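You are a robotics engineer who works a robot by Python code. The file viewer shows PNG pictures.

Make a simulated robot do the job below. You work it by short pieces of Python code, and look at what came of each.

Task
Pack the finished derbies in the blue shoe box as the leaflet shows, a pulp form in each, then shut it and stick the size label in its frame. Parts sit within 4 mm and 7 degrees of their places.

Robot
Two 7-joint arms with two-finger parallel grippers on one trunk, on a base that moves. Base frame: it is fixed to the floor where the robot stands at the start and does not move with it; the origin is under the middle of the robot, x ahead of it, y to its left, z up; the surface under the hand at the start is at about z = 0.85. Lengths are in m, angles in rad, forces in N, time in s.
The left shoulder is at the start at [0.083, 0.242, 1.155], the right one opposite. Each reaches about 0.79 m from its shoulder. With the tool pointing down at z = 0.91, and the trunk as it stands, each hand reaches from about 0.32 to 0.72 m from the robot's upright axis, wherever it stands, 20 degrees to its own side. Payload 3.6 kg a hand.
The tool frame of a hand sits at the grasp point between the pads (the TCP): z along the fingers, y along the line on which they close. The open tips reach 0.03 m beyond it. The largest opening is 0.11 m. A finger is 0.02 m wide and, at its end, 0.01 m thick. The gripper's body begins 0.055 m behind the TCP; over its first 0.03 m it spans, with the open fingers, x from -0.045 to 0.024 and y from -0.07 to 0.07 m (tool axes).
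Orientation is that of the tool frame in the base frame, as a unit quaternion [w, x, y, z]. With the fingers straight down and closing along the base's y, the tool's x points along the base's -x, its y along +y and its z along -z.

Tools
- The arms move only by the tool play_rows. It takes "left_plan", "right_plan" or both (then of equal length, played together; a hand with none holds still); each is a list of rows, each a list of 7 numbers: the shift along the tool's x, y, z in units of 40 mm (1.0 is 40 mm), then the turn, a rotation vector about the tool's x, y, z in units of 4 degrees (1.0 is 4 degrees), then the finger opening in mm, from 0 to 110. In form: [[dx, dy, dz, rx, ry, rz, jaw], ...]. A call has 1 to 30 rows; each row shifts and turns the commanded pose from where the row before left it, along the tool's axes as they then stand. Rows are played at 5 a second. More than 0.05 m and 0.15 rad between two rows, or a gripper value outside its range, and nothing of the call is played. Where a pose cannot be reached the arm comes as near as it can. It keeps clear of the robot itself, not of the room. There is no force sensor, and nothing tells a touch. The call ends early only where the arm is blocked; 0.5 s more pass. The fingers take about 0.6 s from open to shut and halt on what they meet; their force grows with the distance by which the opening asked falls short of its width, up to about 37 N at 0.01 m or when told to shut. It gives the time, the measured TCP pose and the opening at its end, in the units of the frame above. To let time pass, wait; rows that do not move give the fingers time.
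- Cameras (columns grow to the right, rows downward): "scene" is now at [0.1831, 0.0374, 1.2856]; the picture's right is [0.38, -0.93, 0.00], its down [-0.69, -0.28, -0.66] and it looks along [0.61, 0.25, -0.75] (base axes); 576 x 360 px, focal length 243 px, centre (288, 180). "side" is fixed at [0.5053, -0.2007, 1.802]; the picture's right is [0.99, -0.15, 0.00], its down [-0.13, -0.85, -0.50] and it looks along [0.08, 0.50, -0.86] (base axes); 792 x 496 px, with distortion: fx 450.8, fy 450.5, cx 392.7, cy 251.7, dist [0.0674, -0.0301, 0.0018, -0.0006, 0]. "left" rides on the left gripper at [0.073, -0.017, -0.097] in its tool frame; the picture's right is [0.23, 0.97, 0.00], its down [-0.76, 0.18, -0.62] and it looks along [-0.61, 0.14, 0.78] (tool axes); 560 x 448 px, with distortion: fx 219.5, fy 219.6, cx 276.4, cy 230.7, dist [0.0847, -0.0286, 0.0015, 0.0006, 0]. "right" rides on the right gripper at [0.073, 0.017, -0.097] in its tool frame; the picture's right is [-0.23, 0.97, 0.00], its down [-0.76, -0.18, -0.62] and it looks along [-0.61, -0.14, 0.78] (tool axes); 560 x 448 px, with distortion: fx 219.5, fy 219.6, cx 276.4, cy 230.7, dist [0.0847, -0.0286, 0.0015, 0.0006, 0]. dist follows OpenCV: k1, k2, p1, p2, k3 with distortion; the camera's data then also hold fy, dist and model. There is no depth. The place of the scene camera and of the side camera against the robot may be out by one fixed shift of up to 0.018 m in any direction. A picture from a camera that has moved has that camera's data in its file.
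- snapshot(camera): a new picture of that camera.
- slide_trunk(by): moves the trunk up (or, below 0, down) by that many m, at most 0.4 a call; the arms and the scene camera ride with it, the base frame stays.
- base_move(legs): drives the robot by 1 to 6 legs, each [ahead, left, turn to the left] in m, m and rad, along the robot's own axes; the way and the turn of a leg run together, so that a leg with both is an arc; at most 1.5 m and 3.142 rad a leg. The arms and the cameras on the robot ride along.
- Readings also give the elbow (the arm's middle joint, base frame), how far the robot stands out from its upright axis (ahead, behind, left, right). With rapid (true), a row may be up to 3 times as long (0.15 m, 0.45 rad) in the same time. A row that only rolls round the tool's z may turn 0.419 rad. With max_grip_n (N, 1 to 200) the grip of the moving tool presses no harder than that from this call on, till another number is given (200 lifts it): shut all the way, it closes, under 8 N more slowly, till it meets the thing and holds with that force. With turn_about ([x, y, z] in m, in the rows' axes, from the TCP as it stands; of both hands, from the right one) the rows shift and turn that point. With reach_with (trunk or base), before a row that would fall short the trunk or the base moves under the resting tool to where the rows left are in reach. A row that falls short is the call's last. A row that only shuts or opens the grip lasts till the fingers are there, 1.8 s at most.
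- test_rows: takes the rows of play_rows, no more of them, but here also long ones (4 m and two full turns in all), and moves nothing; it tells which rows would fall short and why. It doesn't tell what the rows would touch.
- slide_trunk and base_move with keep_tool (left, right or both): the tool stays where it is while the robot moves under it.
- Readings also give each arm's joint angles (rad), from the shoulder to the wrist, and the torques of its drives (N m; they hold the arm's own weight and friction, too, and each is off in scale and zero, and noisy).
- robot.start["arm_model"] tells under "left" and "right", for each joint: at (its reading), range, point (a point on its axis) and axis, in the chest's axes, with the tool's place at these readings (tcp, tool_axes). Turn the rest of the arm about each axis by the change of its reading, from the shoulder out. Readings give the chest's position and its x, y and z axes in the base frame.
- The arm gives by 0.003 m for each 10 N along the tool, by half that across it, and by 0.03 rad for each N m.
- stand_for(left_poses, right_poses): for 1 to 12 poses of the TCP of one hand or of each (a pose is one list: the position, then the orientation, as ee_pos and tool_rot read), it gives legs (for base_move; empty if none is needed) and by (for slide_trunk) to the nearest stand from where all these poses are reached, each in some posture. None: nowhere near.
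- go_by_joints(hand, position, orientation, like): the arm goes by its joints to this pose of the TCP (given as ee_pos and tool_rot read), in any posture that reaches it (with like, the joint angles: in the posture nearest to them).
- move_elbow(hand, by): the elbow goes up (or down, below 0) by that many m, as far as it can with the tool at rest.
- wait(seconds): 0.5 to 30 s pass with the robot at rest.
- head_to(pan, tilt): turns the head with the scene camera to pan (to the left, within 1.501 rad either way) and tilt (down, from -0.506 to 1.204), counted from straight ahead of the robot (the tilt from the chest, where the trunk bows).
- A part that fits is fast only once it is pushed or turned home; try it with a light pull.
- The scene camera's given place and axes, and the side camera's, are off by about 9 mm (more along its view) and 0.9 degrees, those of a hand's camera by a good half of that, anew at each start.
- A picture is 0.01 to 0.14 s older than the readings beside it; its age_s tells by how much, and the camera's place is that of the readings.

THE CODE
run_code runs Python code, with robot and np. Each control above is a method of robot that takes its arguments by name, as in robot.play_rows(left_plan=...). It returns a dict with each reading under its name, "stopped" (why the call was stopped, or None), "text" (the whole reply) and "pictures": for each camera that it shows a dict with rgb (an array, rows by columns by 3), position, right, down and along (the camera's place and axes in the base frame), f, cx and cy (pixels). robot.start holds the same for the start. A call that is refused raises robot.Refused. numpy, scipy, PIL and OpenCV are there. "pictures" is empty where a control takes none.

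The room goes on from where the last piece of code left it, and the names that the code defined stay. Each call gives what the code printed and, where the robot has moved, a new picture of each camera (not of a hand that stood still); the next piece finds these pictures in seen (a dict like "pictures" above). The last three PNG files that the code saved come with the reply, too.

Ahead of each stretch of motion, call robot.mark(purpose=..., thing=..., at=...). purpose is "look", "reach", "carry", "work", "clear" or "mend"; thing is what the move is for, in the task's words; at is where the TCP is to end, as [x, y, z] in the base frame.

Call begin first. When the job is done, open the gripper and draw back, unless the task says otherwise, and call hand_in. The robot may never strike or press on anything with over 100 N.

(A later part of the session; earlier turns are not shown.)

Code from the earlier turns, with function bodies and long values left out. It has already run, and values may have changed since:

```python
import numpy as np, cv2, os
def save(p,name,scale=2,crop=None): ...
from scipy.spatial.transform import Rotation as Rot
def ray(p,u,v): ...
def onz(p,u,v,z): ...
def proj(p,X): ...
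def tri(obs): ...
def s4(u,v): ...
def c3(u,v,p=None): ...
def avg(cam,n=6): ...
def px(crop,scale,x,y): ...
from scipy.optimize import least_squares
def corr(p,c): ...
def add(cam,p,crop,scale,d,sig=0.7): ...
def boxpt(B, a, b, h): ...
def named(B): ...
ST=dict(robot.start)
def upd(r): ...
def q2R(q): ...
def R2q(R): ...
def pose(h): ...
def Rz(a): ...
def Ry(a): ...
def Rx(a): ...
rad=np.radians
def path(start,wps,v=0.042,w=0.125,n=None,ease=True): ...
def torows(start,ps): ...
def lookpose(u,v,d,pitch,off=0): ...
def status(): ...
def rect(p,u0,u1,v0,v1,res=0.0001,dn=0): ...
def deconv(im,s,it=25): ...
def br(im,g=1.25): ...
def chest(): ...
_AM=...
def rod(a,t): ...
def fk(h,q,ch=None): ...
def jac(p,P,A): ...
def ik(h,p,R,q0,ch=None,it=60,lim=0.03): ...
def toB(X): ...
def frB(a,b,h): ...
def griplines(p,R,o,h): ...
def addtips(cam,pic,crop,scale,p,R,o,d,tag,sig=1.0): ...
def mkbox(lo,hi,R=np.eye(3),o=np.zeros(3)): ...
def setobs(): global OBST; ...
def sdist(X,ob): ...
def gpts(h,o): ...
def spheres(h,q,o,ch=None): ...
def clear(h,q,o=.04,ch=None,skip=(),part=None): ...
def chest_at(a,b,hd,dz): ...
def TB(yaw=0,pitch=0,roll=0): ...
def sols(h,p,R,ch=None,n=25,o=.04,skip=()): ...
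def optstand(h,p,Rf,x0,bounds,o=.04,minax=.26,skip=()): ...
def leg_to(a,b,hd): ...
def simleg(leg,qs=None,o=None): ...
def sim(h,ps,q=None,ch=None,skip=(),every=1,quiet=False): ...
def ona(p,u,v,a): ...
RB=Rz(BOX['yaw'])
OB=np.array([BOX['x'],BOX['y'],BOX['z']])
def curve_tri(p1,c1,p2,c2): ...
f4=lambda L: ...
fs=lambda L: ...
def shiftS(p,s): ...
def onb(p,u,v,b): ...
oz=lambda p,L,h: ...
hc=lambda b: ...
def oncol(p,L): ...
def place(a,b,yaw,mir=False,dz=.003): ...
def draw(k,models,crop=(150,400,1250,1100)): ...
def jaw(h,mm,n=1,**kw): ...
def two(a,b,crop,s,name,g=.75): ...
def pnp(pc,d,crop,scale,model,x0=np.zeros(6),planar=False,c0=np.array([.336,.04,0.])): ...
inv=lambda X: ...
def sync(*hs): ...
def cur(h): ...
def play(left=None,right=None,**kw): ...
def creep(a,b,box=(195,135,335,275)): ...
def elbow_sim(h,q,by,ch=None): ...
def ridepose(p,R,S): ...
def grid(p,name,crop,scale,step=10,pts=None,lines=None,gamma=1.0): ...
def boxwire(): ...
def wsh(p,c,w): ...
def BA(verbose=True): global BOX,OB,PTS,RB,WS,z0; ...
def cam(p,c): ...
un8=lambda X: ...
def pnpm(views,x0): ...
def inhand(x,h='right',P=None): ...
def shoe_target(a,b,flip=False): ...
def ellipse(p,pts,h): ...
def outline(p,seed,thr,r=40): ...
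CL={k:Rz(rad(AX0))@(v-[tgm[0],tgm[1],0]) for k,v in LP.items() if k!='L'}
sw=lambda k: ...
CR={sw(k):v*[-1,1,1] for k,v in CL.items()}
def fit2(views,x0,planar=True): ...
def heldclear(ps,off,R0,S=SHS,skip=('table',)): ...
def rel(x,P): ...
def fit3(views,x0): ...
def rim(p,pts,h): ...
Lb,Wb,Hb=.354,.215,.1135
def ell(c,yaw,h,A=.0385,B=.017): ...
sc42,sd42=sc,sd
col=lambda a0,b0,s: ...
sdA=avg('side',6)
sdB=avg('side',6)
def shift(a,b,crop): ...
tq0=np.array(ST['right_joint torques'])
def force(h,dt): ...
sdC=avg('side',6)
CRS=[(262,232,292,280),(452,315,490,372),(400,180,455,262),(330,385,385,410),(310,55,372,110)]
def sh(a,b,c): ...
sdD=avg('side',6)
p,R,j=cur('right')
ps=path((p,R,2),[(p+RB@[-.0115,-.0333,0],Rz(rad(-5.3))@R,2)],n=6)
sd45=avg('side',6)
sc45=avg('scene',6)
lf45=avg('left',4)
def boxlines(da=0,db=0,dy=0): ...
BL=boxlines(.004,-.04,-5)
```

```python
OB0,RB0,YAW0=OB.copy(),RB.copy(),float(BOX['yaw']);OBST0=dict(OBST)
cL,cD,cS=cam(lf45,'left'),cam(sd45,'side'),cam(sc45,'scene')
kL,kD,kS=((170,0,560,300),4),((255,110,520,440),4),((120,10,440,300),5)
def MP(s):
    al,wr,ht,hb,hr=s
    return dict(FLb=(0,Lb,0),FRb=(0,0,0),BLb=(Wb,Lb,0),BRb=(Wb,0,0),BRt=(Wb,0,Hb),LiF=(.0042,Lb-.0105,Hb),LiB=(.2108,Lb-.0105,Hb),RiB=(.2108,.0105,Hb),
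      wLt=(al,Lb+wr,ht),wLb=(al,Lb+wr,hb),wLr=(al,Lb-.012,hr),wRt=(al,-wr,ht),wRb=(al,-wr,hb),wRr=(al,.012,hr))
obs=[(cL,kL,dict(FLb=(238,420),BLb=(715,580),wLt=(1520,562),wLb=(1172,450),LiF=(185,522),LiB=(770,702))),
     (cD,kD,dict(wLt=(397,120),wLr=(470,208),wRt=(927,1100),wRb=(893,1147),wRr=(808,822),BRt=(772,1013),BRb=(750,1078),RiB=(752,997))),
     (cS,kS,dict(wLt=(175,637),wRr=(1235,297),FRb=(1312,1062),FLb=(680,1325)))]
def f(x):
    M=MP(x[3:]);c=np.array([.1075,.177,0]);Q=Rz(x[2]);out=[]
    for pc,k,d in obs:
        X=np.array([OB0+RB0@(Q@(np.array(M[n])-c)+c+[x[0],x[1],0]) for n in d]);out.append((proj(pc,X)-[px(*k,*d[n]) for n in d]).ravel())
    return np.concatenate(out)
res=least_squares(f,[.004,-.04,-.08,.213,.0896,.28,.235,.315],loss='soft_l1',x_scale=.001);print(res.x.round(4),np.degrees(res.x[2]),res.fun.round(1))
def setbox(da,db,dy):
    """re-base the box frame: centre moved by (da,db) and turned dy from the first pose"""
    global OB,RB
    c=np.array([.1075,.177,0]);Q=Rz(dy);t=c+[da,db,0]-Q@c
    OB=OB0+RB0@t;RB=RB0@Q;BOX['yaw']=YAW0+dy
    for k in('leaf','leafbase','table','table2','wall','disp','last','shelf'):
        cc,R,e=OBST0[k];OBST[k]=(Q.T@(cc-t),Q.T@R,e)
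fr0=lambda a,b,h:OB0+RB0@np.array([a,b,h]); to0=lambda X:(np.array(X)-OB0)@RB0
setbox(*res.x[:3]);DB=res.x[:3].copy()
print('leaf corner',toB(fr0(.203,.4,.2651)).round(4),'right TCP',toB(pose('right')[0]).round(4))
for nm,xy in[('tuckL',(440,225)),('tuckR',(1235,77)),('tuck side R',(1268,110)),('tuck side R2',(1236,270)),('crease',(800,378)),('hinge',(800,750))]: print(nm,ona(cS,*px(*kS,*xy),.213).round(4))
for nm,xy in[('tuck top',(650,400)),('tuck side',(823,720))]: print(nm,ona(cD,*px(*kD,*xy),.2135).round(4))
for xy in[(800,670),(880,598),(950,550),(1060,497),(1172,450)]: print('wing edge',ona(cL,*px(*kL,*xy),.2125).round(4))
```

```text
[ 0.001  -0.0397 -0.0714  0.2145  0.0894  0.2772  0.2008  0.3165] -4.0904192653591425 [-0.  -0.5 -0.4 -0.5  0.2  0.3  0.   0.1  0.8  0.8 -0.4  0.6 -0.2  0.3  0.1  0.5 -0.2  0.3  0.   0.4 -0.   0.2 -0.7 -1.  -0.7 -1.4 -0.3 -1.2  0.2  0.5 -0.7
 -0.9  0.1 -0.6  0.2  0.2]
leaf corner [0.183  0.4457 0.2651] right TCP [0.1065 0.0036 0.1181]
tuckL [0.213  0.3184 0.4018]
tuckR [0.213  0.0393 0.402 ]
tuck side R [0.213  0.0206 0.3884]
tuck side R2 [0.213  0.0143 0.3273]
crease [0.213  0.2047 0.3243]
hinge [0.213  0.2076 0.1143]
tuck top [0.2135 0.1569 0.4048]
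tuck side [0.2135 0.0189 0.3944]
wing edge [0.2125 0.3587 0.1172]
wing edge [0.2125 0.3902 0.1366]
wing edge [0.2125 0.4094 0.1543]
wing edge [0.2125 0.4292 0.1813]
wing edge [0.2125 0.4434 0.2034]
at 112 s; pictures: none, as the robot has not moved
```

```python
HG=np.array([.2138,0,.1143]);LL=.2095;TL=.079;WR=.1015;EB=np.array([0,1.,0])
U=lambda t:np.array([-np.sin(rad(t)),0,np.cos(rad(t))]); NN=lambda t:U(t+90)
def RyB(t): return Rot.from_rotvec(-rad(t)*EB).as_matrix()   # forward tilt about the hinge direction, box axes
def wdir(side,phi,th=0): return (1 if side=='left' else -1)*EB*np.cos(rad(phi))+NN(th)*np.sin(rad(phi))
def wroot(side): return HG+EB*(.342 if side=='left' else .012)
def setlid(th=0,psi=0,pl=0,pr=0):
    Q=RyB(th);OBST['lid']=mkbox((-.0015,.012,0),(.0015,.342,LL),Q,HG)
    OBST['tuck']=mkbox((-.0015,.016,0),(.0015,.338,TL),RyB(th+psi),HG+LL*U(th))
    for s,k,ph in(('left','wingL',pl),('right','wingR',pr)):
        w=wdir(s,ph,th);u=U(th);Rw=np.c_[np.cross(w,u),w,u]
        OBST[k]=mkbox((-.0015,0,.05),(.0015,WR,.165),Rw,wroot(s));OBST[k+'2']=mkbox((-.0015,0,.0),(.0015,.05,.19),Rw,wroot(s))
def tuckpose(psi,th=0,r=.064,b=.04,beta=55,back=0):
    R=RB@RyB(th+psi)@RB.T@TB(90,beta);return frB(*(HG+LL*U(th)+r*U(th+psi)+b*EB))-back*R[:,2],R
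def wingpose(s,phi,gam,r=.095,u=.158,th=0,back=0):
    R=RB@RyB(th)@RB.T@TB(-90+phi if s=='left' else 90-phi,gam);return frB(*(wroot(s)+u*U(th)+r*wdir(s,phi,th)))-back*R[:,2],R
def pushpose(th,b=.25,rho=.19,gap=0,R=None):
    R=TB(0) if R is None else R
    tip=frB(*(HG+rho*U(th)-(.0015+gap)*NN(th)+b*EB));return tip-.03*R[:,2]-.01*R[:,0],R
gamL=lambda ph:float(np.interp(ph,[0,35,100],[25,25,50]))
def run(h,seq,q,ch,show=False):
    rg=_AM[h]['rg'];x,X,_,_=fk(h,q,ch);worst=0;marg=9;cl_=(9,);q4=9
    for nm,p,R in seq:
        n=int(max(np.linalg.norm(p-x)/.02,Rot.from_matrix(R@X.T).magnitude()/.06))+1;dr=Rot.from_matrix(R@X.T).as_rotvec()
        for s in np.linspace(0,1,n+1)[1:]:
            q,e=ik(h,x+(p-x)*s,Rot.from_rotvec(dr*s).as_matrix()@X,q,ch);worst=max(worst,e);marg=min(marg,np.minimum(q-rg[:,0],rg[:,1]-q).min())
        x,X=p,R
        c=clear(h,q,.006,ch,skip=('lid','tuck','wingL','wingR','wingL2','wingR2'));cl_=min(cl_,c)
        if show: print(nm,toB(p).round(3),q.round(2),'e%.3f'%e,'clr %.3f'%c[0],c[1:],'elb',toB(fk(h,q,ch)[2][3]).round(2))
    return q,round(worst,4),round(marg,2),(round(float(cl_[0]),3),cl_[1])
seqR=[('pre',frB(.15,-.10,.38),TB(70,40)),('app',*tuckpose(0,back=.06))]+[('t%d'%a,*tuckpose(a)) for a in(0,30,60,90,120)]+[('out',*tuckpose(110,back=.07)),('mid',frB(.17,-.12,.34),tuckpose(40)[1]),('wapp',*wingpose('right',0,45,back=.06))]+[('w%d'%a,*wingpose('right',a,45)) for a in(0,30,60,90,115)]+[('guide',frB(-.03,.09,.17),TB(30,30))]
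seqL=[('pre',frB(.12,.43,.38),TB(-90,10)),('app',*wingpose('left',0,25,back=.06))]+[('w%d'%a,*wingpose('left',a,gamL(a))) for a in(0,30,60,90,115)]+[('up',frB(.07,.33,.37),TB(0,25)),('over',frB(.22,.27,.38),TB(0,0))]+[('p%d'%a,*pushpose(a)) for a in(0,30,60,90)]
setlid()
print('base now',toB([*ST['robot x, y, heading'][:2],0]).round(3),np.degrees(ST['robot x, y, heading'][2]-BOX['yaw']))
for b,hd,dz in[(.177,0,0),(.177,0,.08),(.177,0,.15),(.14,0,.08),(.22,-8,.08),(.22,0,.08),(.177,-8,.08)]:
    ch=chest_at(-.275,b,rad(hd),dz)
    print(b,hd,dz,'R',run('right',seqR,np.array(ST['right_joint angles']),ch)[1:],'L',run('left',seqL,np.array(ST['left_joint angles']),ch)[1:],'edge',sdist(np.array([[-.275,b,-.01]]),OBST['table']).round(3))
ch=chest_at(-.275,.177,0,.08);run('right',seqR,np.array(ST['right_joint angles']),ch,True);run('left',seqL,np.array(ST['left_joint angles']),ch,True);print(ST['stands out'])
```

```text
base now [-0.286  0.399 -0.851] -19.77125037710288
0.177 0 0 R (np.float64(0.2655), np.float64(0.05), (0.016, 'wF')) L (np.float64(0.0353), np.float64(0.03), (0.011, 'leaf')) edge [0.21]
0.177 0 0.08 R (np.float64(0.2425), np.float64(0.03), (0.017, 'wF')) L (np.float64(0.088), np.float64(0.03), (0.011, 'leaf')) edge [0.21]
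0.177 0 0.15 R (np.float64(0.0272), np.float64(0.03), (0.031, 'wF')) L (np.float64(0.0461), np.float64(0.03), (0.011, 'leaf')) edge [0.21]
0.14 0 0.08 R (np.float64(0.1779), np.float64(0.03), (0.031, 'wF')) L (np.float64(0.0179), np.float64(0.03), (0.011, 'leaf')) edge [0.213]
0.22 -8 0.08 R (np.float64(0.0002), np.float64(0.03), (0.031, 'wF')) L (np.float64(0.0937), np.float64(0.03), (0.011, 'leaf')) edge [0.207]
0.22 0 0.08 R (np.float64(0.0002), np.float64(0.03), (0.031, 'wF')) L (np.float64(0.0833), np.float64(0.03), (0.011, 'leaf')) edge [0.207]
0.177 -8 0.08 R (np.float64(0.0004), np.float64(0.03), (0.031, 'wF')) L (np.float64(0.0958), np.float64(0.03), (0.011, 'leaf')) edge [0.21]
pre [ 0.15 -0.1   0.38] [ 1.55  1.35 -1.59  1.98  2.27 -1.1  -0.46] e0.000 clr 0.252 ('wR', 23) elb [-0.14 -0.36  0.55]
app [ 0.214 -0.009  0.422] [ 1.5   0.97 -1.47  1.59  2.72 -1.27 -0.84] e0.000 clr 0.241 ('wall', 24) elb [-0.04 -0.31  0.53]
t0 [0.214 0.04  0.388] [ 1.44  0.88 -1.5   1.62  2.6  -1.11 -0.85] e0.000 clr 0.237 ('wall', 24) elb [-0.02 -0.29  0.52]
t30 [0.182 0.04  0.379] [ 1.31  1.07 -1.45  1.99  2.1  -0.61 -1.13] e0.000 clr 0.241 ('wB', 23) elb [-0.07 -0.32  0.5 ]
t60 [0.158 0.04  0.356] [ 1.05  1.16 -1.43  2.15  1.38 -0.11 -1.29] e0.000 clr 0.208 ('wR', 50) elb [-0.11 -0.34  0.48]
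t90 [0.15  0.04  0.324] [ 0.64  1.08 -1.23  2.04  0.86  0.32 -1.66] e0.000 clr 0.152 ('wR', 48) elb [-0.13 -0.33  0.42]
t120 [0.158 0.04  0.292] [ 0.57  0.9  -1.25  1.7   0.37  0.86 -1.99] e0.000 clr 0.100 ('wR', 49) elb [-0.12 -0.29  0.37]
out [ 0.116 -0.017  0.288] [ 0.5   1.13 -1.27  1.85  0.43  0.88 -1.91] e0.000 clr 0.122 ('wR', 48) elb [-0.16 -0.33  0.42]
mid [ 0.17 -0.12  0.34] [ 1.54  1.37 -1.9   1.8  -0.54  0.74  0.52] e0.000 clr 0.218 ('last', 56) elb [-0.15 -0.36  0.54]
wapp [ 0.214 -0.125  0.315] [ 1.74  1.   -2.13  1.37 -0.87  1.25  1.11] e0.000 clr 0.205 ('wR', 23) elb [-0.05 -0.31  0.56]
w0 [ 0.214 -0.083  0.272] [ 1.64  0.92 -2.11  1.39 -0.81  1.08  1.17] e0.000 clr 0.148 ('wR', 23) elb [-0.03 -0.3   0.54]
w30 [ 0.166 -0.07   0.272] [ 1.92  1.1  -2.46  1.94 -0.96  0.27  2.13] e0.000 clr 0.141 ('wR', 23) elb [-0.08 -0.33  0.58]
w60 [ 0.132 -0.036  0.272] [ 0.07  0.81 -0.3   2.29 -2.79  1.3   2.96] e0.014 clr 0.135 ('wR', 23) elb [-0.2  -0.28  0.34]
w90 [0.119 0.012 0.272] [-0.17  0.55 -0.01  2.29 -2.79  1.27  2.96] e0.144 clr 0.130 ('wR', 23) elb [-0.27 -0.23  0.29]
w115 [0.128 0.052 0.272] [-0.41  0.21  0.12  2.29 -2.79  0.97  2.96] e0.243 clr 0.106 ('wF', 56) elb [-0.35 -0.13  0.27]
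guide [-0.03  0.09  0.17] [-0.17  0.77 -0.53  2.29 -2.79  1.19  2.96] e0.117 clr 0.017 ('wF', 11) elb [-0.26 -0.27  0.32]
pre [0.12 0.43 0.38] [ 1.47  1.09 -1.35  2.07  2.24 -1.86 -0.  ] e0.000 clr 0.101 ('leaf', 23) elb [-0.07  0.68  0.54]
app [0.214 0.462 0.327] [ 1.26  0.99 -1.24  1.56  2.25 -1.65 -0.57] e0.000 clr 0.034 ('leaf', 11) elb [-0.05  0.67  0.5 ]
w0 [0.214 0.437 0.272] [ 1.16  0.93 -1.25  1.54  2.12 -1.52 -0.61] e0.000 clr 0.011 ('leaf', 7) elb [-0.04  0.65  0.47]
w30 [0.166 0.424 0.272] [ 1.11  1.11 -1.3   1.96  1.73 -1.23  0.09] e0.000 clr 0.016 ('leaf', 19) elb [-0.09  0.69  0.48]
w60 [0.132 0.39  0.272] [ 0.94  1.14 -1.3   2.29  1.07 -1.19  1.07] e0.000 clr 0.059 ('leaf', 23) elb [-0.11  0.69  0.46]
w90 [0.119 0.342 0.272] [ 0.74  0.8  -1.29  2.39  0.72 -1.93  2.01] e0.000 clr 0.101 ('leaf', 22) elb [-0.08  0.62  0.38]
w115 [0.128 0.302 0.272] [ 0.53  0.34 -1.09  2.17  0.79 -2.66  2.46] e0.000 clr 0.130 ('leaf', 22) elb [-0.08  0.5   0.29]
up [0.07 0.33 0.37] [ 0.13 -0.34 -0.31  2.47  0.74 -2.83  1.16] e0.048 clr 0.149 ('leaf', 22) elb [-0.18  0.31  0.27]
over [0.22 0.27 0.38] [ 0.96 -0.34 -0.03  1.2   1.05 -2.83  1.45] e0.080 clr 0.163 ('wall', 54) elb [0.02 0.31 0.4 ]
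p0 [0.225 0.25  0.334] [ 0.85 -0.34 -0.11  1.27  1.09 -2.83  1.51] e0.048 clr 0.166 ('wB', 23) elb [-0.    0.31  0.37]
p30 [0.13 0.25 0.31] [ 0.37 -0.34 -0.27  1.83  0.98 -2.83  1.47] e0.080 clr 0.119 ('wB', 22) elb [-0.12  0.31  0.29]
p60 [0.06  0.25  0.241] [ 0.05 -0.34 -0.36  2.05  0.88 -2.83  1.43] e0.041 clr 0.085 ('wF', 23) elb [-0.21  0.3   0.27]
p90 [0.034 0.25  0.146] [ 0.01 -0.16 -0.45  1.95  0.89 -2.6   1.44] e0.000 clr 0.021 ('wF', 11) elb [-0.22  0.36  0.25]
[0.562, 0.311, 0.442, 0.48]
at 112 s; pictures: none, as the robot has not moved
```

```python
def wL(ph,back=0): return wingpose('left',ph,float(np.interp(ph,[35,90],[22,32])),r=float(np.interp(ph,[35,90],[.083,.102])),u=float(np.interp(ph,[35,90],[.172,.152])),back=back)
def wR(ph,back=0): return wingpose('right',ph,18,r=.083,u=.17,back=back)
def tippose(P,n,R,gap=0):
    """closed finger tips touching the plane through P (box axes) from the side n"""
    Rb=RB.T@R;c=np.array([[x,y,.03] for x in(-.01,.01) for y in(-.01,.01)])@Rb.T
    w=np.exp(-(c@n-(c@n).min())/.002);off=(c*w[:,None]).sum(0)/w.sum();off=off+n*((c@n).min()-off@n)
    return frB(*(P+n*(.0015+gap)-off)),R
def tpush(psi,th=0,b=.2,r=.062,gap=0,R=None): return tippose(HG+LL*U(th)+r*U(th+psi)+b*EB,-NN(th+psi),TB(30) if R is None else R,gap)
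def lpush(th,b=.13,rho=.19,gap=0,R=None): return tippose(HG+rho*U(th)+b*EB,-NN(th),TB(30) if R is None else R,gap)
seqR=[('pre',frB(.15,-.07,.38),TB(70,10)),('wapp',*wR(0,.06))]+[('w%d'%a,*wR(a)) for a in(0,30,60,90,115,90)]+[('up',frB(.12,.03,.42),TB(10,10)),('over',frB(.21,.12,.46),TB(30))]+[('t%d'%a,*tpush(a)) for a in(0,30,60,90,115)]+[('hop',frB(.2,.16,.38),TB(30))]+[('p%d'%a,*lpush(a)) for a in(0,30,60,90)]
seqL=[('pre',frB(.12,.43,.38),TB(-90,10)),('app',*wL(0,.06))]+[('w%d'%a,*wL(a)) for a in(0,30,60,90,115,90)]+[('out',frB(.06,.35,.30),TB(-10,25)),('guide',frB(-.03,.27,.17),TB(-30,20))]
for b,hd,dz in[(.177,0,.08),(.177,0,.15),(.177,0,.22),(.14,0,.15),(.22,-8,.15),(.22,0,.15),(.177,-8,.15),(.25,-12,.15)]:
    ch=chest_at(-.278,b,rad(hd),dz)
    print(b,hd,dz,'R',run('right',seqR,np.array(ST['right_joint angles']),ch)[1:],'L',run('left',seqL,np.array(ST['left_joint angles']),ch)[1:])
ch=chest_at(-.278,.177,0,.15);run('right',seqR,np.array(ST['right_joint angles']),ch,True);_=run('left',seqL,np.array(ST['left_joint angles']),ch,True)
```

```text
0.177 0 0.08 R (np.float64(0.0), np.float64(0.33), (0.009, 'wF')) L (np.float64(0.011), np.float64(0.04), (0.027, 'leaf'))
0.177 0 0.15 R (np.float64(0.0002), np.float64(0.37), (0.009, 'wF')) L (np.float64(0.0), np.float64(0.11), (0.027, 'leaf'))
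0.177 0 0.22 R (np.float64(0.0002), np.float64(0.41), (0.009, 'wF')) L (np.float64(0.0), np.float64(0.28), (0.027, 'leaf'))
0.14 0 0.15 R (np.float64(0.0002), np.float64(0.31), (0.009, 'wF')) L (np.float64(0.0), np.float64(0.09), (0.027, 'leaf'))
0.22 -8 0.15 R (np.float64(0.0002), np.float64(0.34), (0.009, 'wF')) L (np.float64(0.0001), np.float64(0.05), (0.027, 'leaf'))
0.22 0 0.15 R (np.float64(0.0), np.float64(0.33), (0.009, 'wF')) L (np.float64(0.0), np.float64(0.16), (0.027, 'leaf'))
0.177 -8 0.15 R (np.float64(0.0002), np.float64(0.2), (0.009, 'wF')) L (np.float64(0.0128), np.float64(0.05), (0.027, 'leaf'))
0.25 -12 0.15 R (np.float64(0.0002), np.float64(0.32), (0.009, 'wF')) L (np.float64(0.0001), np.float64(0.05), (0.027, 'leaf'))
pre [ 0.15 -0.07  0.38] [ 1.65  1.01 -1.8   1.95  1.97 -1.43  0.12] e0.000 clr 0.243 ('wR', 22) elb [-0.05 -0.31  0.62]
wapp [ 0.214 -0.09   0.341] [ 1.47  0.91 -1.68  1.53  2.15 -1.37 -0.63] e0.000 clr 0.213 ('wR', 22) elb [-0.03 -0.29  0.59]
w0 [ 0.214 -0.071  0.284] [ 1.36  0.83 -1.7   1.46  2.05 -1.25 -0.67] e0.000 clr 0.153 ('wR', 22) elb [-0.02 -0.27  0.56]
w30 [ 0.172 -0.06   0.284] [ 1.4   0.96 -1.8   1.81  1.67 -1.05  0.11] e0.000 clr 0.149 ('wR', 23) elb [-0.04 -0.3   0.57]
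w60 [ 0.142 -0.03   0.284] [ 1.38  0.92 -1.83  2.03  1.32 -1.17  1.07] e0.000 clr 0.141 ('wR', 23) elb [-0.04 -0.3   0.57]
w90 [0.131 0.012 0.284] [ 1.36  0.74 -1.83  2.06  1.29 -1.49  1.93] e0.000 clr 0.139 ('wR', 11) elb [-0.   -0.25  0.55]
w115 [0.139 0.047 0.284] [ 1.38  0.53 -1.83  1.94  1.45 -1.7   2.5 ] e0.000 clr 0.141 ('wR', 11) elb [ 0.03 -0.2   0.55]
w90 [0.131 0.012 0.284] [ 1.36  0.74 -1.83  2.06  1.29 -1.49  1.93] e0.000 clr 0.139 ('wR', 11) elb [-0.   -0.25  0.55]
up [0.12 0.03 0.42] [ 1.7   0.74 -1.72  2.14  1.9  -1.68  1.76] e0.000 clr 0.275 ('wR', 11) elb [ 0.01 -0.25  0.64]
over [0.21 0.12 0.46] [ 1.72  0.3  -1.64  1.46  2.27 -1.88  1.22] e0.000 clr 0.232 ('wall', 80) elb [ 0.07 -0.13  0.65]
t0 [0.229 0.196 0.416] [ 1.62  0.04 -1.64  1.15  2.17 -1.82  1.15] e0.000 clr 0.208 ('wall', 80) elb [ 0.07 -0.05  0.62]
t30 [0.198 0.197 0.408] [ 1.62  0.09 -1.66  1.32  2.15 -1.79  1.26] e0.000 clr 0.239 ('wall', 80) elb [ 0.07 -0.06  0.62]
t60 [0.174 0.198 0.387] [ 1.59  0.11 -1.69  1.43  2.09 -1.74  1.33] e0.000 clr 0.243 ('wB', 10) elb [ 0.07 -0.07  0.61]
t90 [0.152 0.2   0.355] [ 1.54  0.12 -1.72  1.5   2.01 -1.68  1.38] e0.000 clr 0.217 ('wB', 10) elb [ 0.07 -0.07  0.6 ]
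t115 [0.145 0.202 0.33 ] [ 1.49  0.11 -1.75  1.5   1.94 -1.64  1.38] e0.000 clr 0.194 ('wB', 10) elb [ 0.07 -0.07  0.58]
hop [0.2  0.16 0.38] [ 1.57  0.19 -1.68  1.4   2.08 -1.74  1.22] e0.000 clr 0.235 ('wB', 10) elb [ 0.07 -0.1   0.61]
p0 [0.229 0.126 0.334] [ 1.47  0.23 -1.67  1.29  1.98 -1.68  1.05] e0.000 clr 0.189 ('wB', 23) elb [ 0.07 -0.11  0.58]
p30 [0.134 0.127 0.31 ] [ 1.45  0.35 -1.76  1.71  1.85 -1.61  1.36] e0.000 clr 0.179 ('wB', 10) elb [ 0.06 -0.14  0.57]
p60 [0.063 0.128 0.241] [ 1.31  0.35 -1.87  1.85  1.6  -1.53  1.53] e0.000 clr 0.108 ('wF', 23) elb [ 0.05 -0.15  0.52]
p90 [0.024 0.13  0.146] [ 1.09  0.3  -1.94  1.72  1.34 -1.4   1.51] e0.000 clr 0.009 ('wF', 23) elb [ 0.02 -0.13  0.46]
pre [0.12 0.43 0.38] [ 1.3   1.08 -1.38  2.04  2.01 -1.69 -0.11] e0.000 clr 0.101 ('leaf', 23) elb [-0.07  0.68  0.58]
app [0.214 0.447 0.342] [ 1.19  0.93 -1.28  1.53  2.1  -1.54 -0.6 ] e0.000 clr 0.048 ('leaf', 11) elb [-0.04  0.65  0.55]
w0 [0.214 0.425 0.286] [ 1.1   0.84 -1.3   1.46  1.99 -1.42 -0.65] e0.000 clr 0.027 ('leaf', 7) elb [-0.03  0.63  0.52]
w30 [0.172 0.414 0.286] [ 1.04  1.   -1.35  1.83  1.62 -1.19  0.08] e0.000 clr 0.028 ('leaf', 19) elb [-0.07  0.67  0.53]
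w60 [0.134 0.388 0.277] [ 0.9   1.02 -1.35  2.11  1.09 -1.22  1.01] e0.000 clr 0.060 ('leaf', 23) elb [-0.09  0.67  0.51]
w90 [0.112 0.342 0.266] [ 0.74  0.78 -1.33  2.19  0.84 -1.76  1.91] e0.000 clr 0.101 ('leaf', 22) elb [-0.08  0.62  0.44]
w115 [0.121 0.299 0.266] [ 0.66  0.45 -1.21  2.01  1.03 -2.33  2.48] e0.000 clr 0.127 ('wL', 23) elb [-0.06  0.53  0.39]
w90 [0.112 0.342 0.266] [ 0.74  0.78 -1.34  2.19  0.84 -1.76  1.91] e0.000 clr 0.101 ('leaf', 22) elb [-0.08  0.62  0.44]
out [0.06 0.35 0.3 ] [ 0.79  0.9  -1.33  2.4   1.07 -1.81  1.81] e0.000 clr 0.133 ('leaf', 22) elb [-0.09  0.65  0.47]
guide [-0.03  0.27  0.17] [ 0.58  0.66 -1.61  2.15  0.67 -1.57  1.56] e0.000 clr 0.031 ('wF', 22) elb [-0.1   0.59  0.4 ]
at 112 s; pictures: none, as the robot has not moved
```

```python
S3=(-.278,.195,0.);DZ=.2
pe,Re=ridepose(frB(.20,-.09,.39-DZ),TB(88,15),S3);print(toB(pe))
p,R,j=cur('right');p1=p+RB@[.002,.003,0]
psR=[(p1,R,20),(p1,R,30)]+path((p1,R,30),[(p1+[0,0,.045],R,30),(pe,Re,24)])
setlid();q=sim('right',psR,quiet=True)
leg=leg_to(*S3);print(leg)
robot.mark(purpose='clear',thing='shoe box',at=pe.tolist())
r=play(right=psR)
robot.mark(purpose='reach',thing='lid wings',at=(pe+[0,0,DZ]).tolist())
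r=upd(robot.slide_trunk(by=DZ));print(r['stopped']);status();sync()
simleg(leg_to(*S3))
```

```text
[ 0.0673 -0.0305  0.19  ]
worst (np.float64(0.0011789416078230143), 'wR', 20)
[0.043320095798595026, -0.2009269027457825, 0.34507341631661576]
right err mm [-0.8  1.8 -0.3] deg [ 0.15  0.11 -0.23] open 0.0247
None
left [0.4216 0.3595 1.3694] open 0.0238 q [ 1.9   0.52 -1.83  2.06  2.27 -1.63  0.81] elbow [0.3906, 0.6434, 1.6127]
right [ 0.5149 -0.0262  1.2387] open 0.0247 q [ 1.15  0.9  -1.28  1.53  2.02 -1.63 -0.48] elbow [0.2441, -0.1916, 1.4498]
t 118.0 base [0.0646, 0.2954, -0.085] trunk [-0.641, 0.122] chest [0.0669, 0.2954, 1.5286] [0.996, -0.0897, -0.004]
[-0.286  0.399] [(0.149, 'tuck'), (0.128, 'tuck')]
[-0.288  0.382] [(0.149, 'tuck'), (0.121, 'tuck')]
[-0.29   0.365] [(0.149, 'tuck'), (0.114, 'tuck')]
[-0.291  0.348] [(0.149, 'tuck'), (0.108, 'tuck')]
[-0.291  0.331] [(0.15, 'tuck'), (0.101, 'wingR2')]
[-0.291  0.314] [(0.15, 'tuck'), (0.094, 'wingR2')]
[-0.291  0.297] [(0.15, 'tuck'), (0.086, 'wingR2')]
[-0.29  0.28] [(0.15, 'tuck'), (0.08, 'wingR2')]
[-0.289  0.263] [(0.15, 'tuck'), (0.075, 'wingR2')]
[-0.287  0.246] [(0.15, 'tuck'), (0.071, 'wingR2')]
[-0.284  0.229] [(0.15, 'tuck'), (0.068, 'wingR2')]
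[-0.281  0.212] [(0.149, 'tuck'), (0.067, 'wingR2')]
[-0.278  0.195] [(0.149, 'tuck'), (0.068, 'wingR2')]
at 118 s; pictures: scene, right, left, side
```

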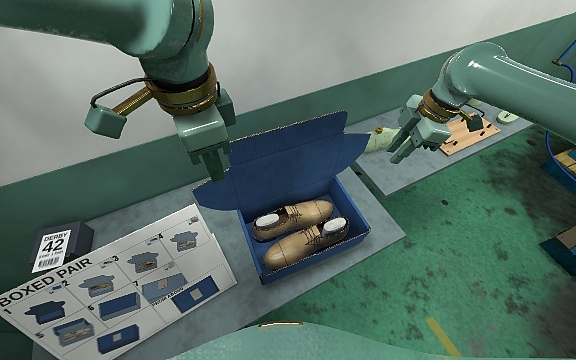

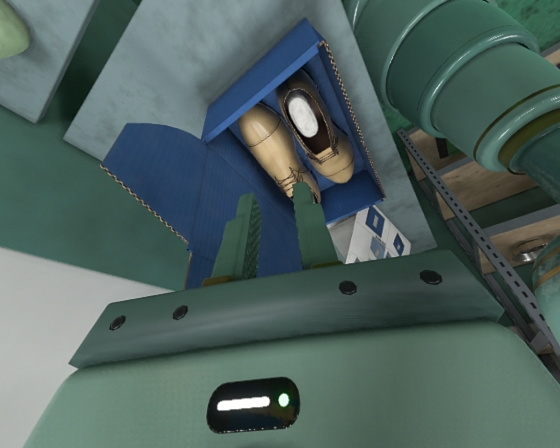

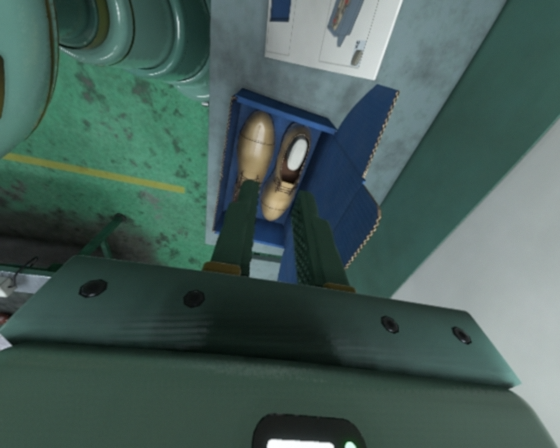

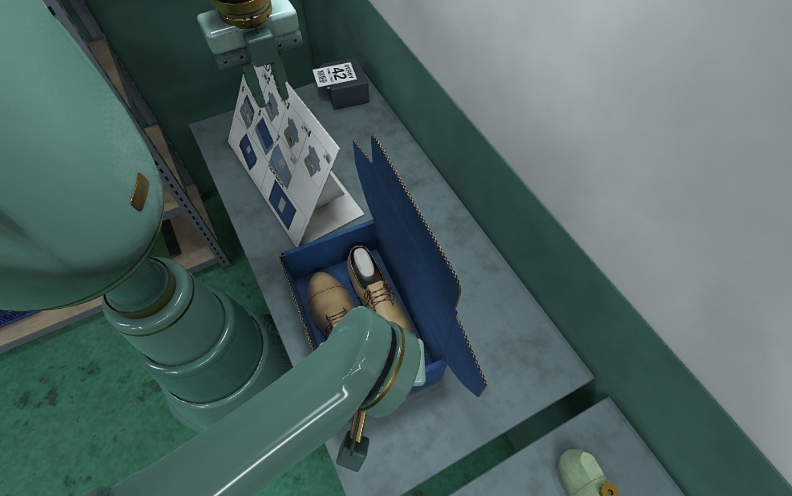

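```python
robot.mark(purpose='reach',thing='lid wings',at=frB(.20,-.09,.39).tolist())
r=upd(robot.base_move(legs=[leg_to(*S3)]));print(r['stopped']);status();sync()
print(toB([*ST['robot x, y, heading'][:2],0]).round(3),np.degrees(ST['robot x, y, heading'][2]-BOX['yaw']),toB(pose('left')[0]).round(3),toB(pose('right')[0]).round(3))
def model(th=0,psi=0,pl=0,pr=0):
    Ls=[[(0,0,Hb),(Wb,0,Hb),(Wb,0,0),(0,0,0),(0,Lb,0),(Wb,Lb,0),(Wb,Lb,Hb),(0,Lb,Hb)],[(-.0055,.005,Hb),(-.0055,Lb-.005,Hb)]]
    u=U(th);C=HG+LL*u;e=U(th+psi)
    Ls.append([HG+.012*EB,C+.012*EB,C+.342*EB,HG+.342*EB])
    Ls.append([C+.014*EB,C+.02*EB+.066*e,C+.036*EB+TL*e,C+.318*EB+TL*e,C+.334*EB+.066*e,C+.34*EB])
    for s,ph in(('left',pl),('right',pr)):
        w=wdir(s,ph,th);Ls.append([wroot(s)+a*w+b*u for a,b in[(0,.202),(WR,.163),(WR,.087),(.067,.04),(.048,.022),(.017,.003)]])
    return [[frB(*x) for x in L] for L in Ls]
sd=avg('side',4);sc=avg('scene',4);lf=avg('left',4);rt=avg('right',4)
grid(cam(sc,'scene'),'g1.png',(130,60,450,320),5,0,lines=model(),gamma=.7)
grid(cam(rt,'right'),'g2.png',(150,0,500,300),4,0,lines=model(),gamma=.7)
grid(cam(lf,'left'),'g3.png',(130,0,450,280),4,0,lines=model(),gamma=.7)
```

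```text
None
left [0.4381 0.2777 1.3696] open 0.0238 q [ 1.9   0.52 -1.83  2.06  2.27 -1.63  0.81] elbow [0.3145, 0.5324, 1.6131]
right [ 0.6577 -0.0531  1.2398] open 0.0247 q [ 1.15  0.9  -1.28  1.52  2.02 -1.63 -0.48] elbow [0.4596, -0.2967, 1.4479]
t 120.2 base [0.1226, 0.0975, 0.257] trunk [-0.642, 0.121] chest [0.1269, 0.0995, 1.5288] [0.9675, 0.2529, -0.004]
[-0.281  0.193 -0.851] -0.17609378362872444 [0.07  0.286 0.519] [ 0.197 -0.09   0.389]
at 120 s; pictures: scene, right, left, side, g1.png, g2.png, g3.png
```

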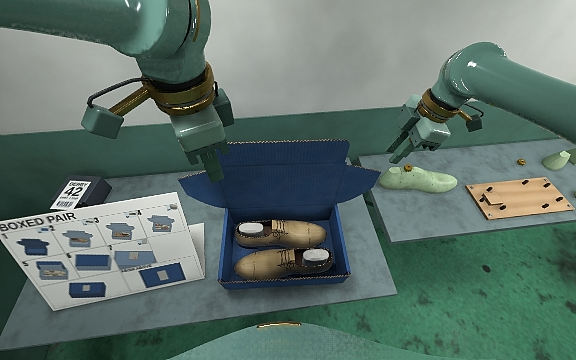

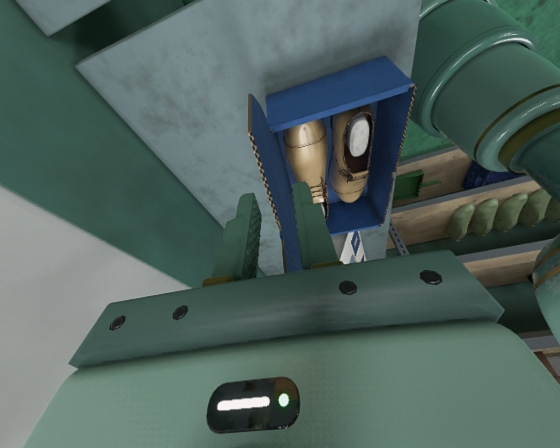

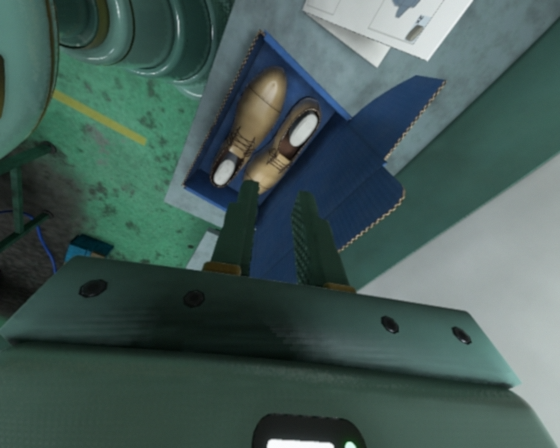

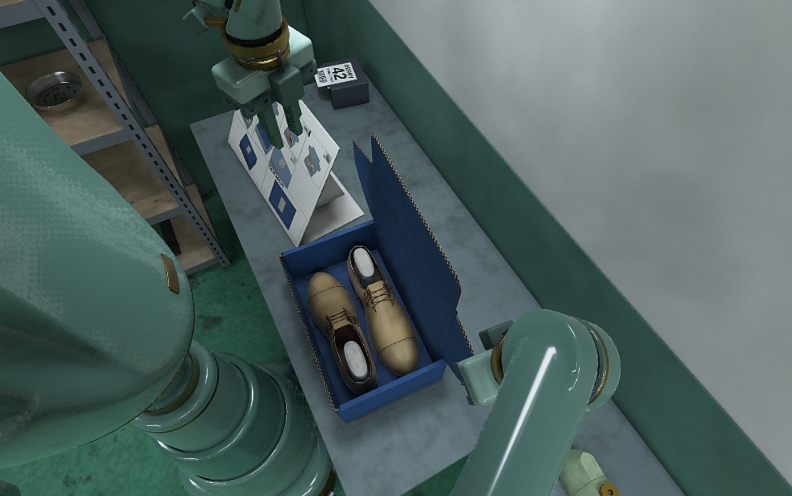

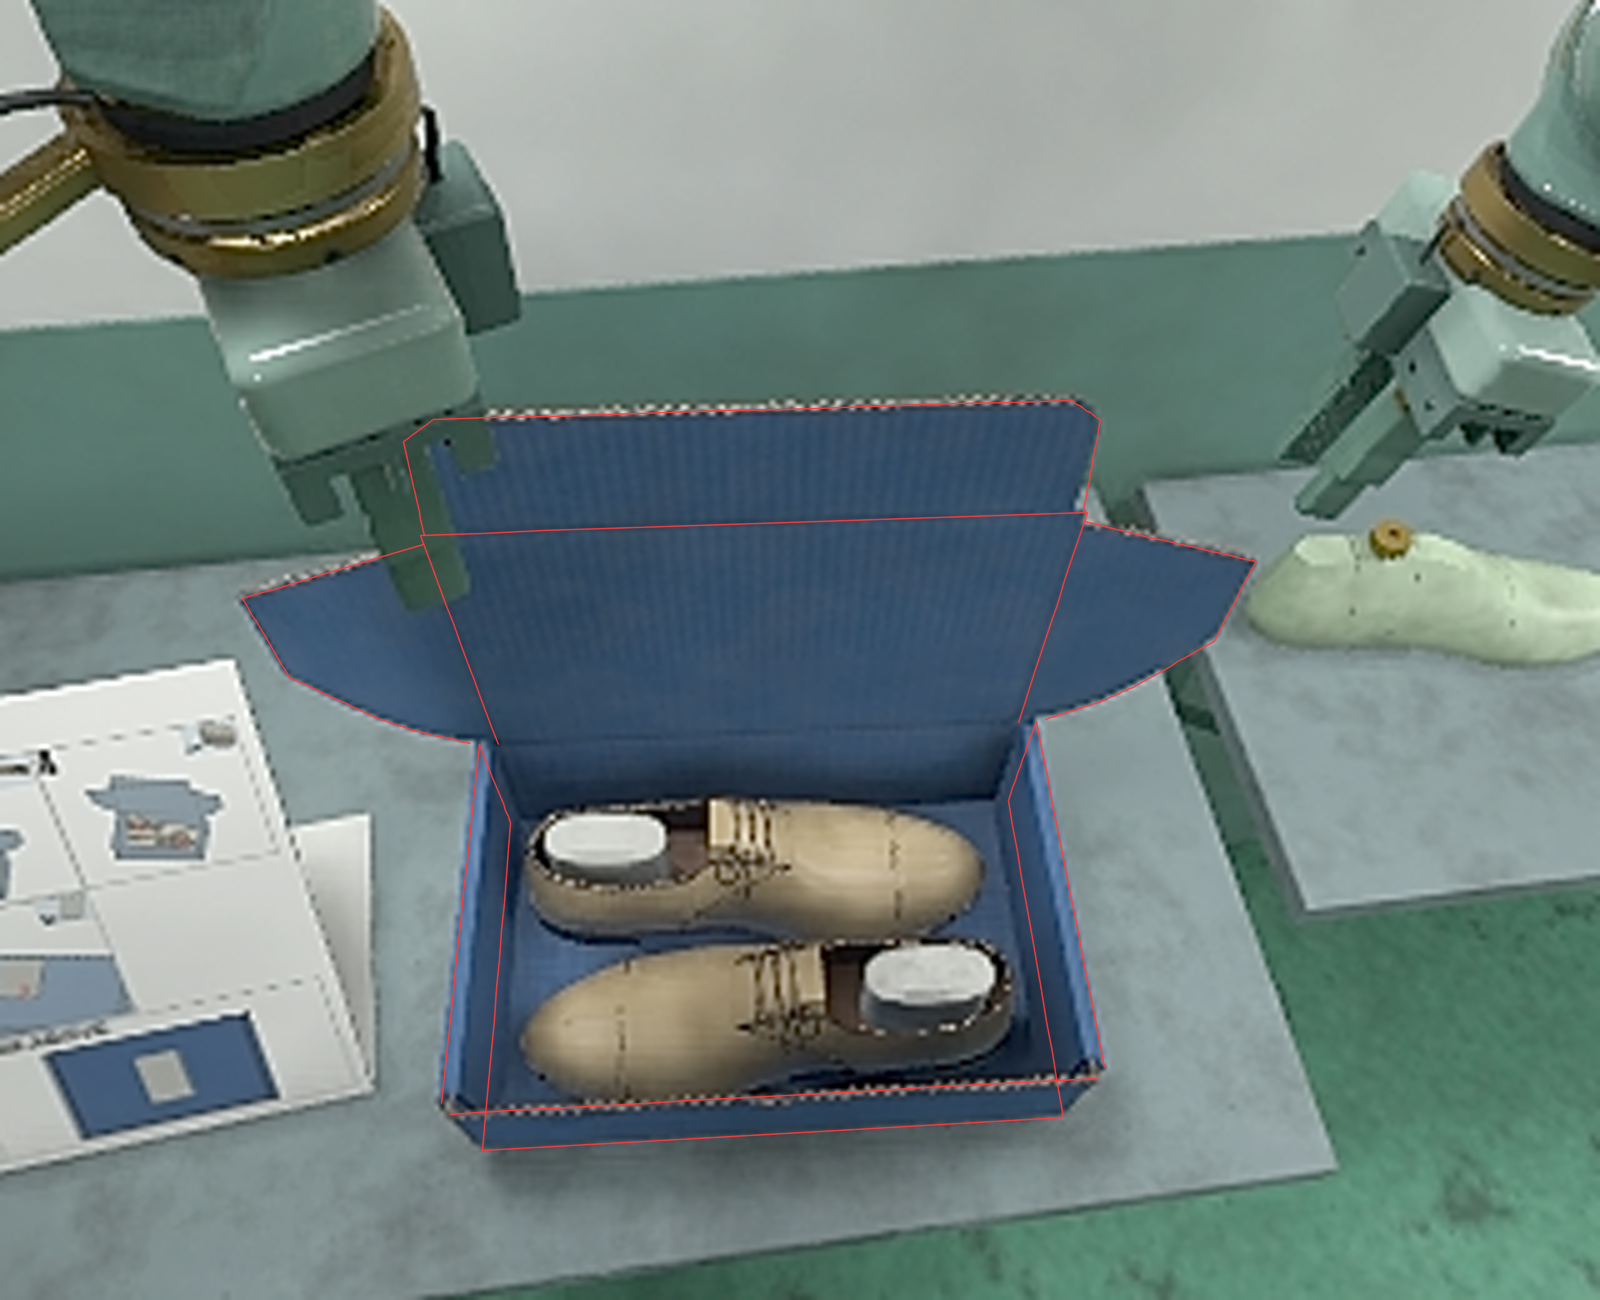

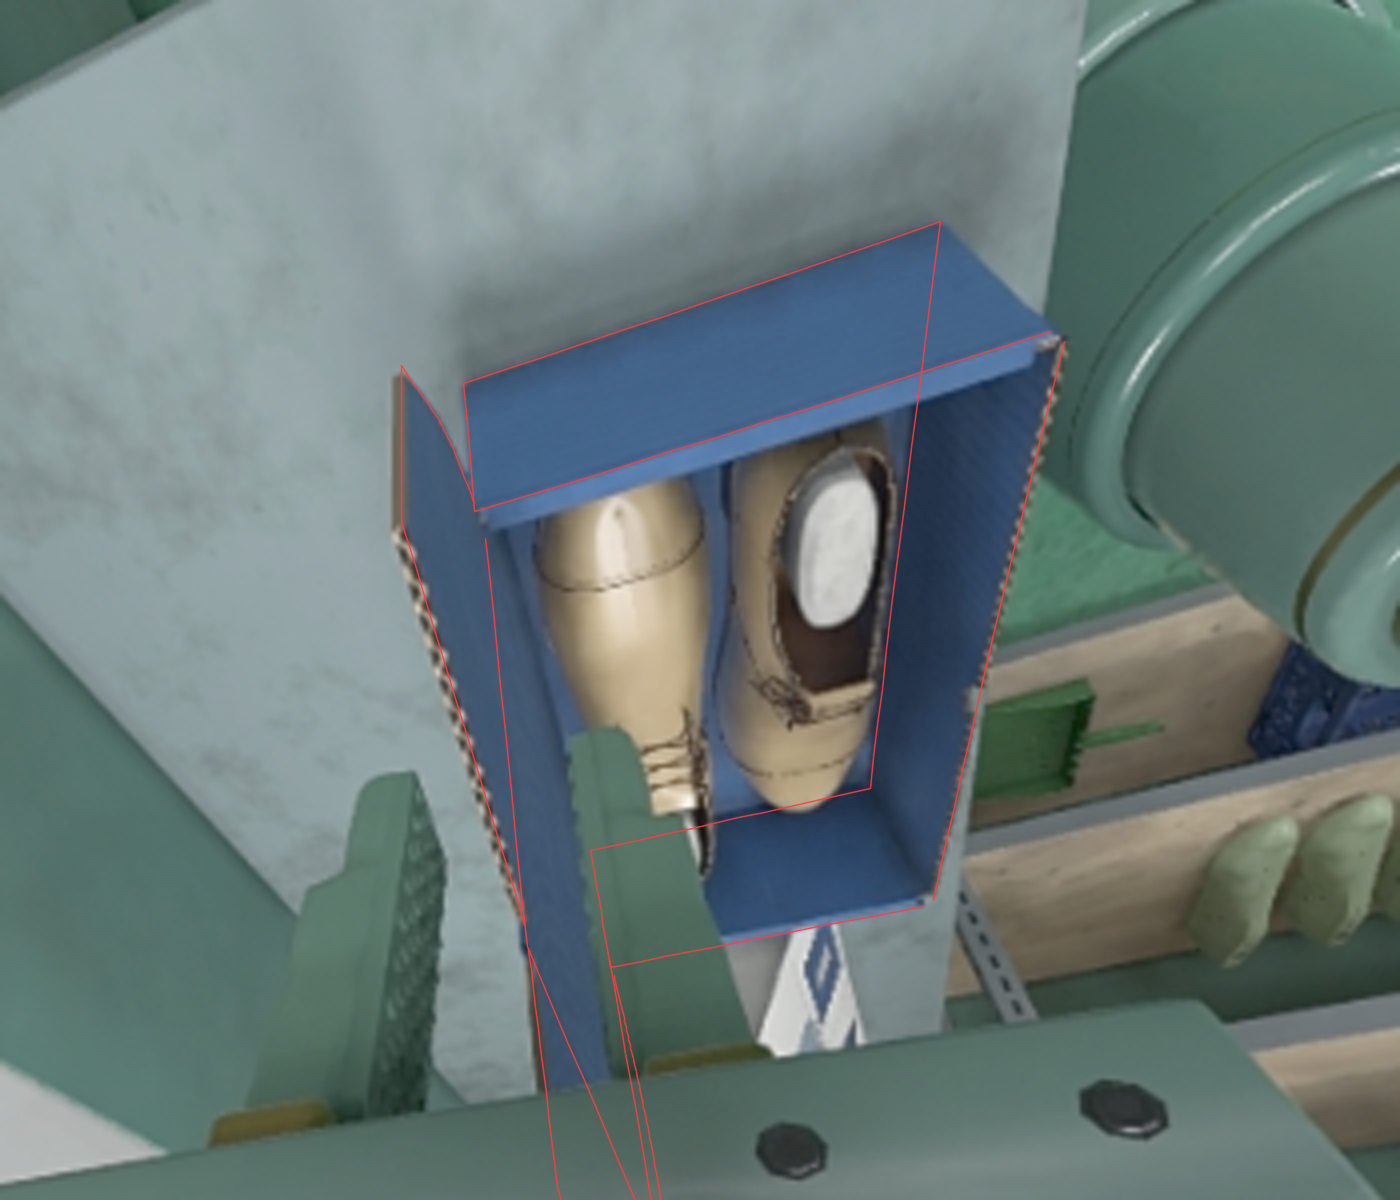

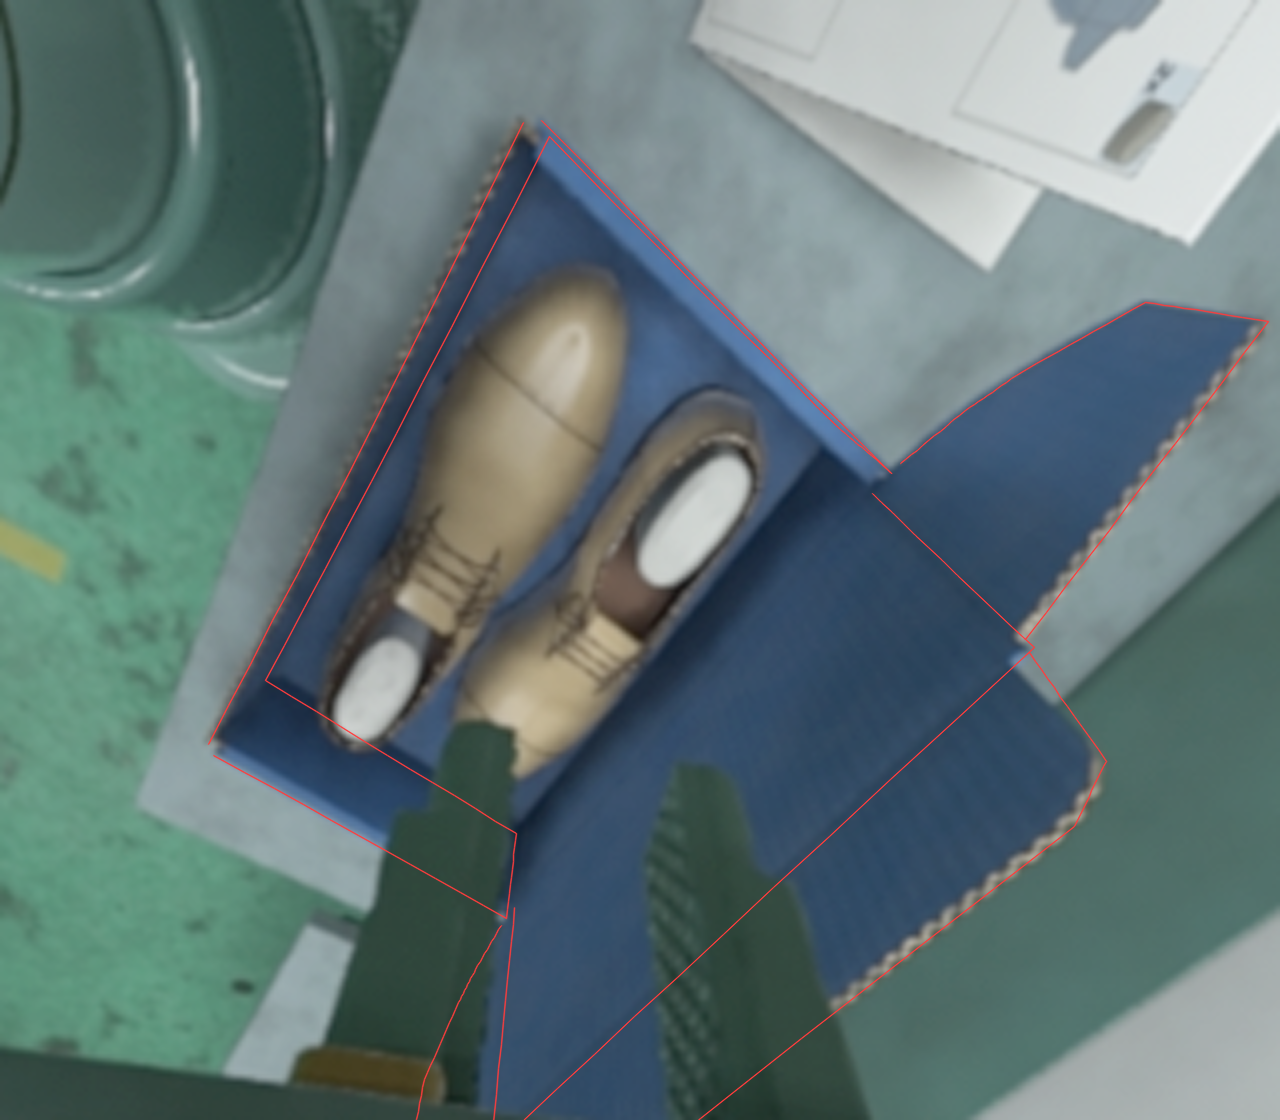

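```python
def shoepts(): return [frB(.1568+v[0],.21+v[1],v[2]+.003) for v in CL.values()]+[frB(.059-v[0],.1445-v[1],v[2]+.003) for v in CR.values()]
forms=lambda:[ell((.1568,.273),90,.092),ell((.059,.0815),90,.092)]
grid(cam(lf,'left'),'g1.png',(175,20,365,220),8,0,pts=shoepts(),lines=forms()+model()[:1],gamma=.7)
grid(cam(sd,'side'),'g2.png',(270,210,460,430),7,0,pts=shoepts(),lines=forms()+model()[:1],gamma=.7)
psL=path(cur('left'),[(frB(.15,.41,.43),TB(-82,14),24),(*wL(0,.065),24),(*wL(0,.03),24),(*wL(0),22)])
psR=path(cur('right'),[(*wR(0,.07),24),(*wR(0),22)],n=len(psL))
setlid();ql=sim('left',psL);qr=sim('right',psR,every=3)
```

```text
0 [0.078 0.303 0.511] [ 1.86  0.59 -1.82  2.07  2.23 -1.63  0.74] e0.000 clr 0.139 tuck 22 elb [0.01 0.58 0.75]
1 [0.094 0.335 0.495] [ 1.78  0.72 -1.8   2.07  2.15 -1.6   0.56] e0.000 clr 0.116 tuck 22 elb [-0.01  0.62  0.72]
2 [0.112 0.363 0.475] [ 1.69  0.82 -1.76  2.03  2.08 -1.56  0.35] e0.000 clr 0.093 tuck 22 elb [-0.02  0.64  0.7 ]
3 [0.131 0.389 0.453] [ 1.6   0.9  -1.73  1.96  2.03 -1.49  0.12] e0.000 clr 0.077 tuck 22 elb [-0.04  0.66  0.68]
4 [0.152 0.412 0.428] [ 1.5   0.94 -1.69  1.85  2.01 -1.42 -0.13] e0.000 clr 0.073 tuck 22 elb [-0.05  0.67  0.66]
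5 [0.176 0.43  0.403] [ 1.42  0.93 -1.66  1.7   2.04 -1.36 -0.36] e0.000 clr 0.078 wingL2 22 elb [-0.05  0.67  0.64]
6 [0.2   0.444 0.376] [ 1.34  0.88 -1.62  1.52  2.09 -1.33 -0.59] e0.000 clr 0.059 wingL2 22 elb [-0.04  0.66  0.63]
7 [0.214 0.448 0.34 ] [ 1.25  0.82 -1.59  1.35  2.13 -1.29 -0.78] e0.000 clr 0.034 wingL 11 elb [-0.03  0.64  0.6 ]
8 [0.214 0.432 0.305] [ 1.19  0.76 -1.6   1.29  2.08 -1.21 -0.82] e0.000 clr 0.010 wingL 23 elb [-0.03  0.63  0.59]
9 [0.214 0.425 0.286] [ 1.16  0.72 -1.6   1.25  2.06 -1.18 -0.84] e0.000 clr 0.009 wingL 20 elb [-0.02  0.62  0.58]
worst (np.float64(0.00940374841001674), 'wingL', 20)
0 [ 0.201 -0.091  0.384] [ 1.14  0.89 -1.28  1.5   2.02 -1.62 -0.52] e0.000 clr 0.065 wingR2 10 elb [-0.06 -0.27  0.59]
3 [ 0.214 -0.093  0.349] [ 1.08  0.83 -1.25  1.35  2.   -1.55 -0.68] e0.000 clr 0.042 wingR 11 elb [-0.05 -0.26  0.58]
6 [ 0.215 -0.084  0.313] [ 1.02  0.77 -1.26  1.28  1.94 -1.48 -0.74] e0.000 clr 0.011 wingR 23 elb [-0.05 -0.25  0.56]
9 [ 0.214 -0.071  0.284] [ 0.98  0.72 -1.26  1.23  1.89 -1.42 -0.77] e0.000 clr 0.009 wingR 11 elb [-0.04 -0.23  0.54]
worst (np.float64(0.00864068256182974), 'wingR', 23)
at 120 s; pictures: g1.png, g2.png
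```

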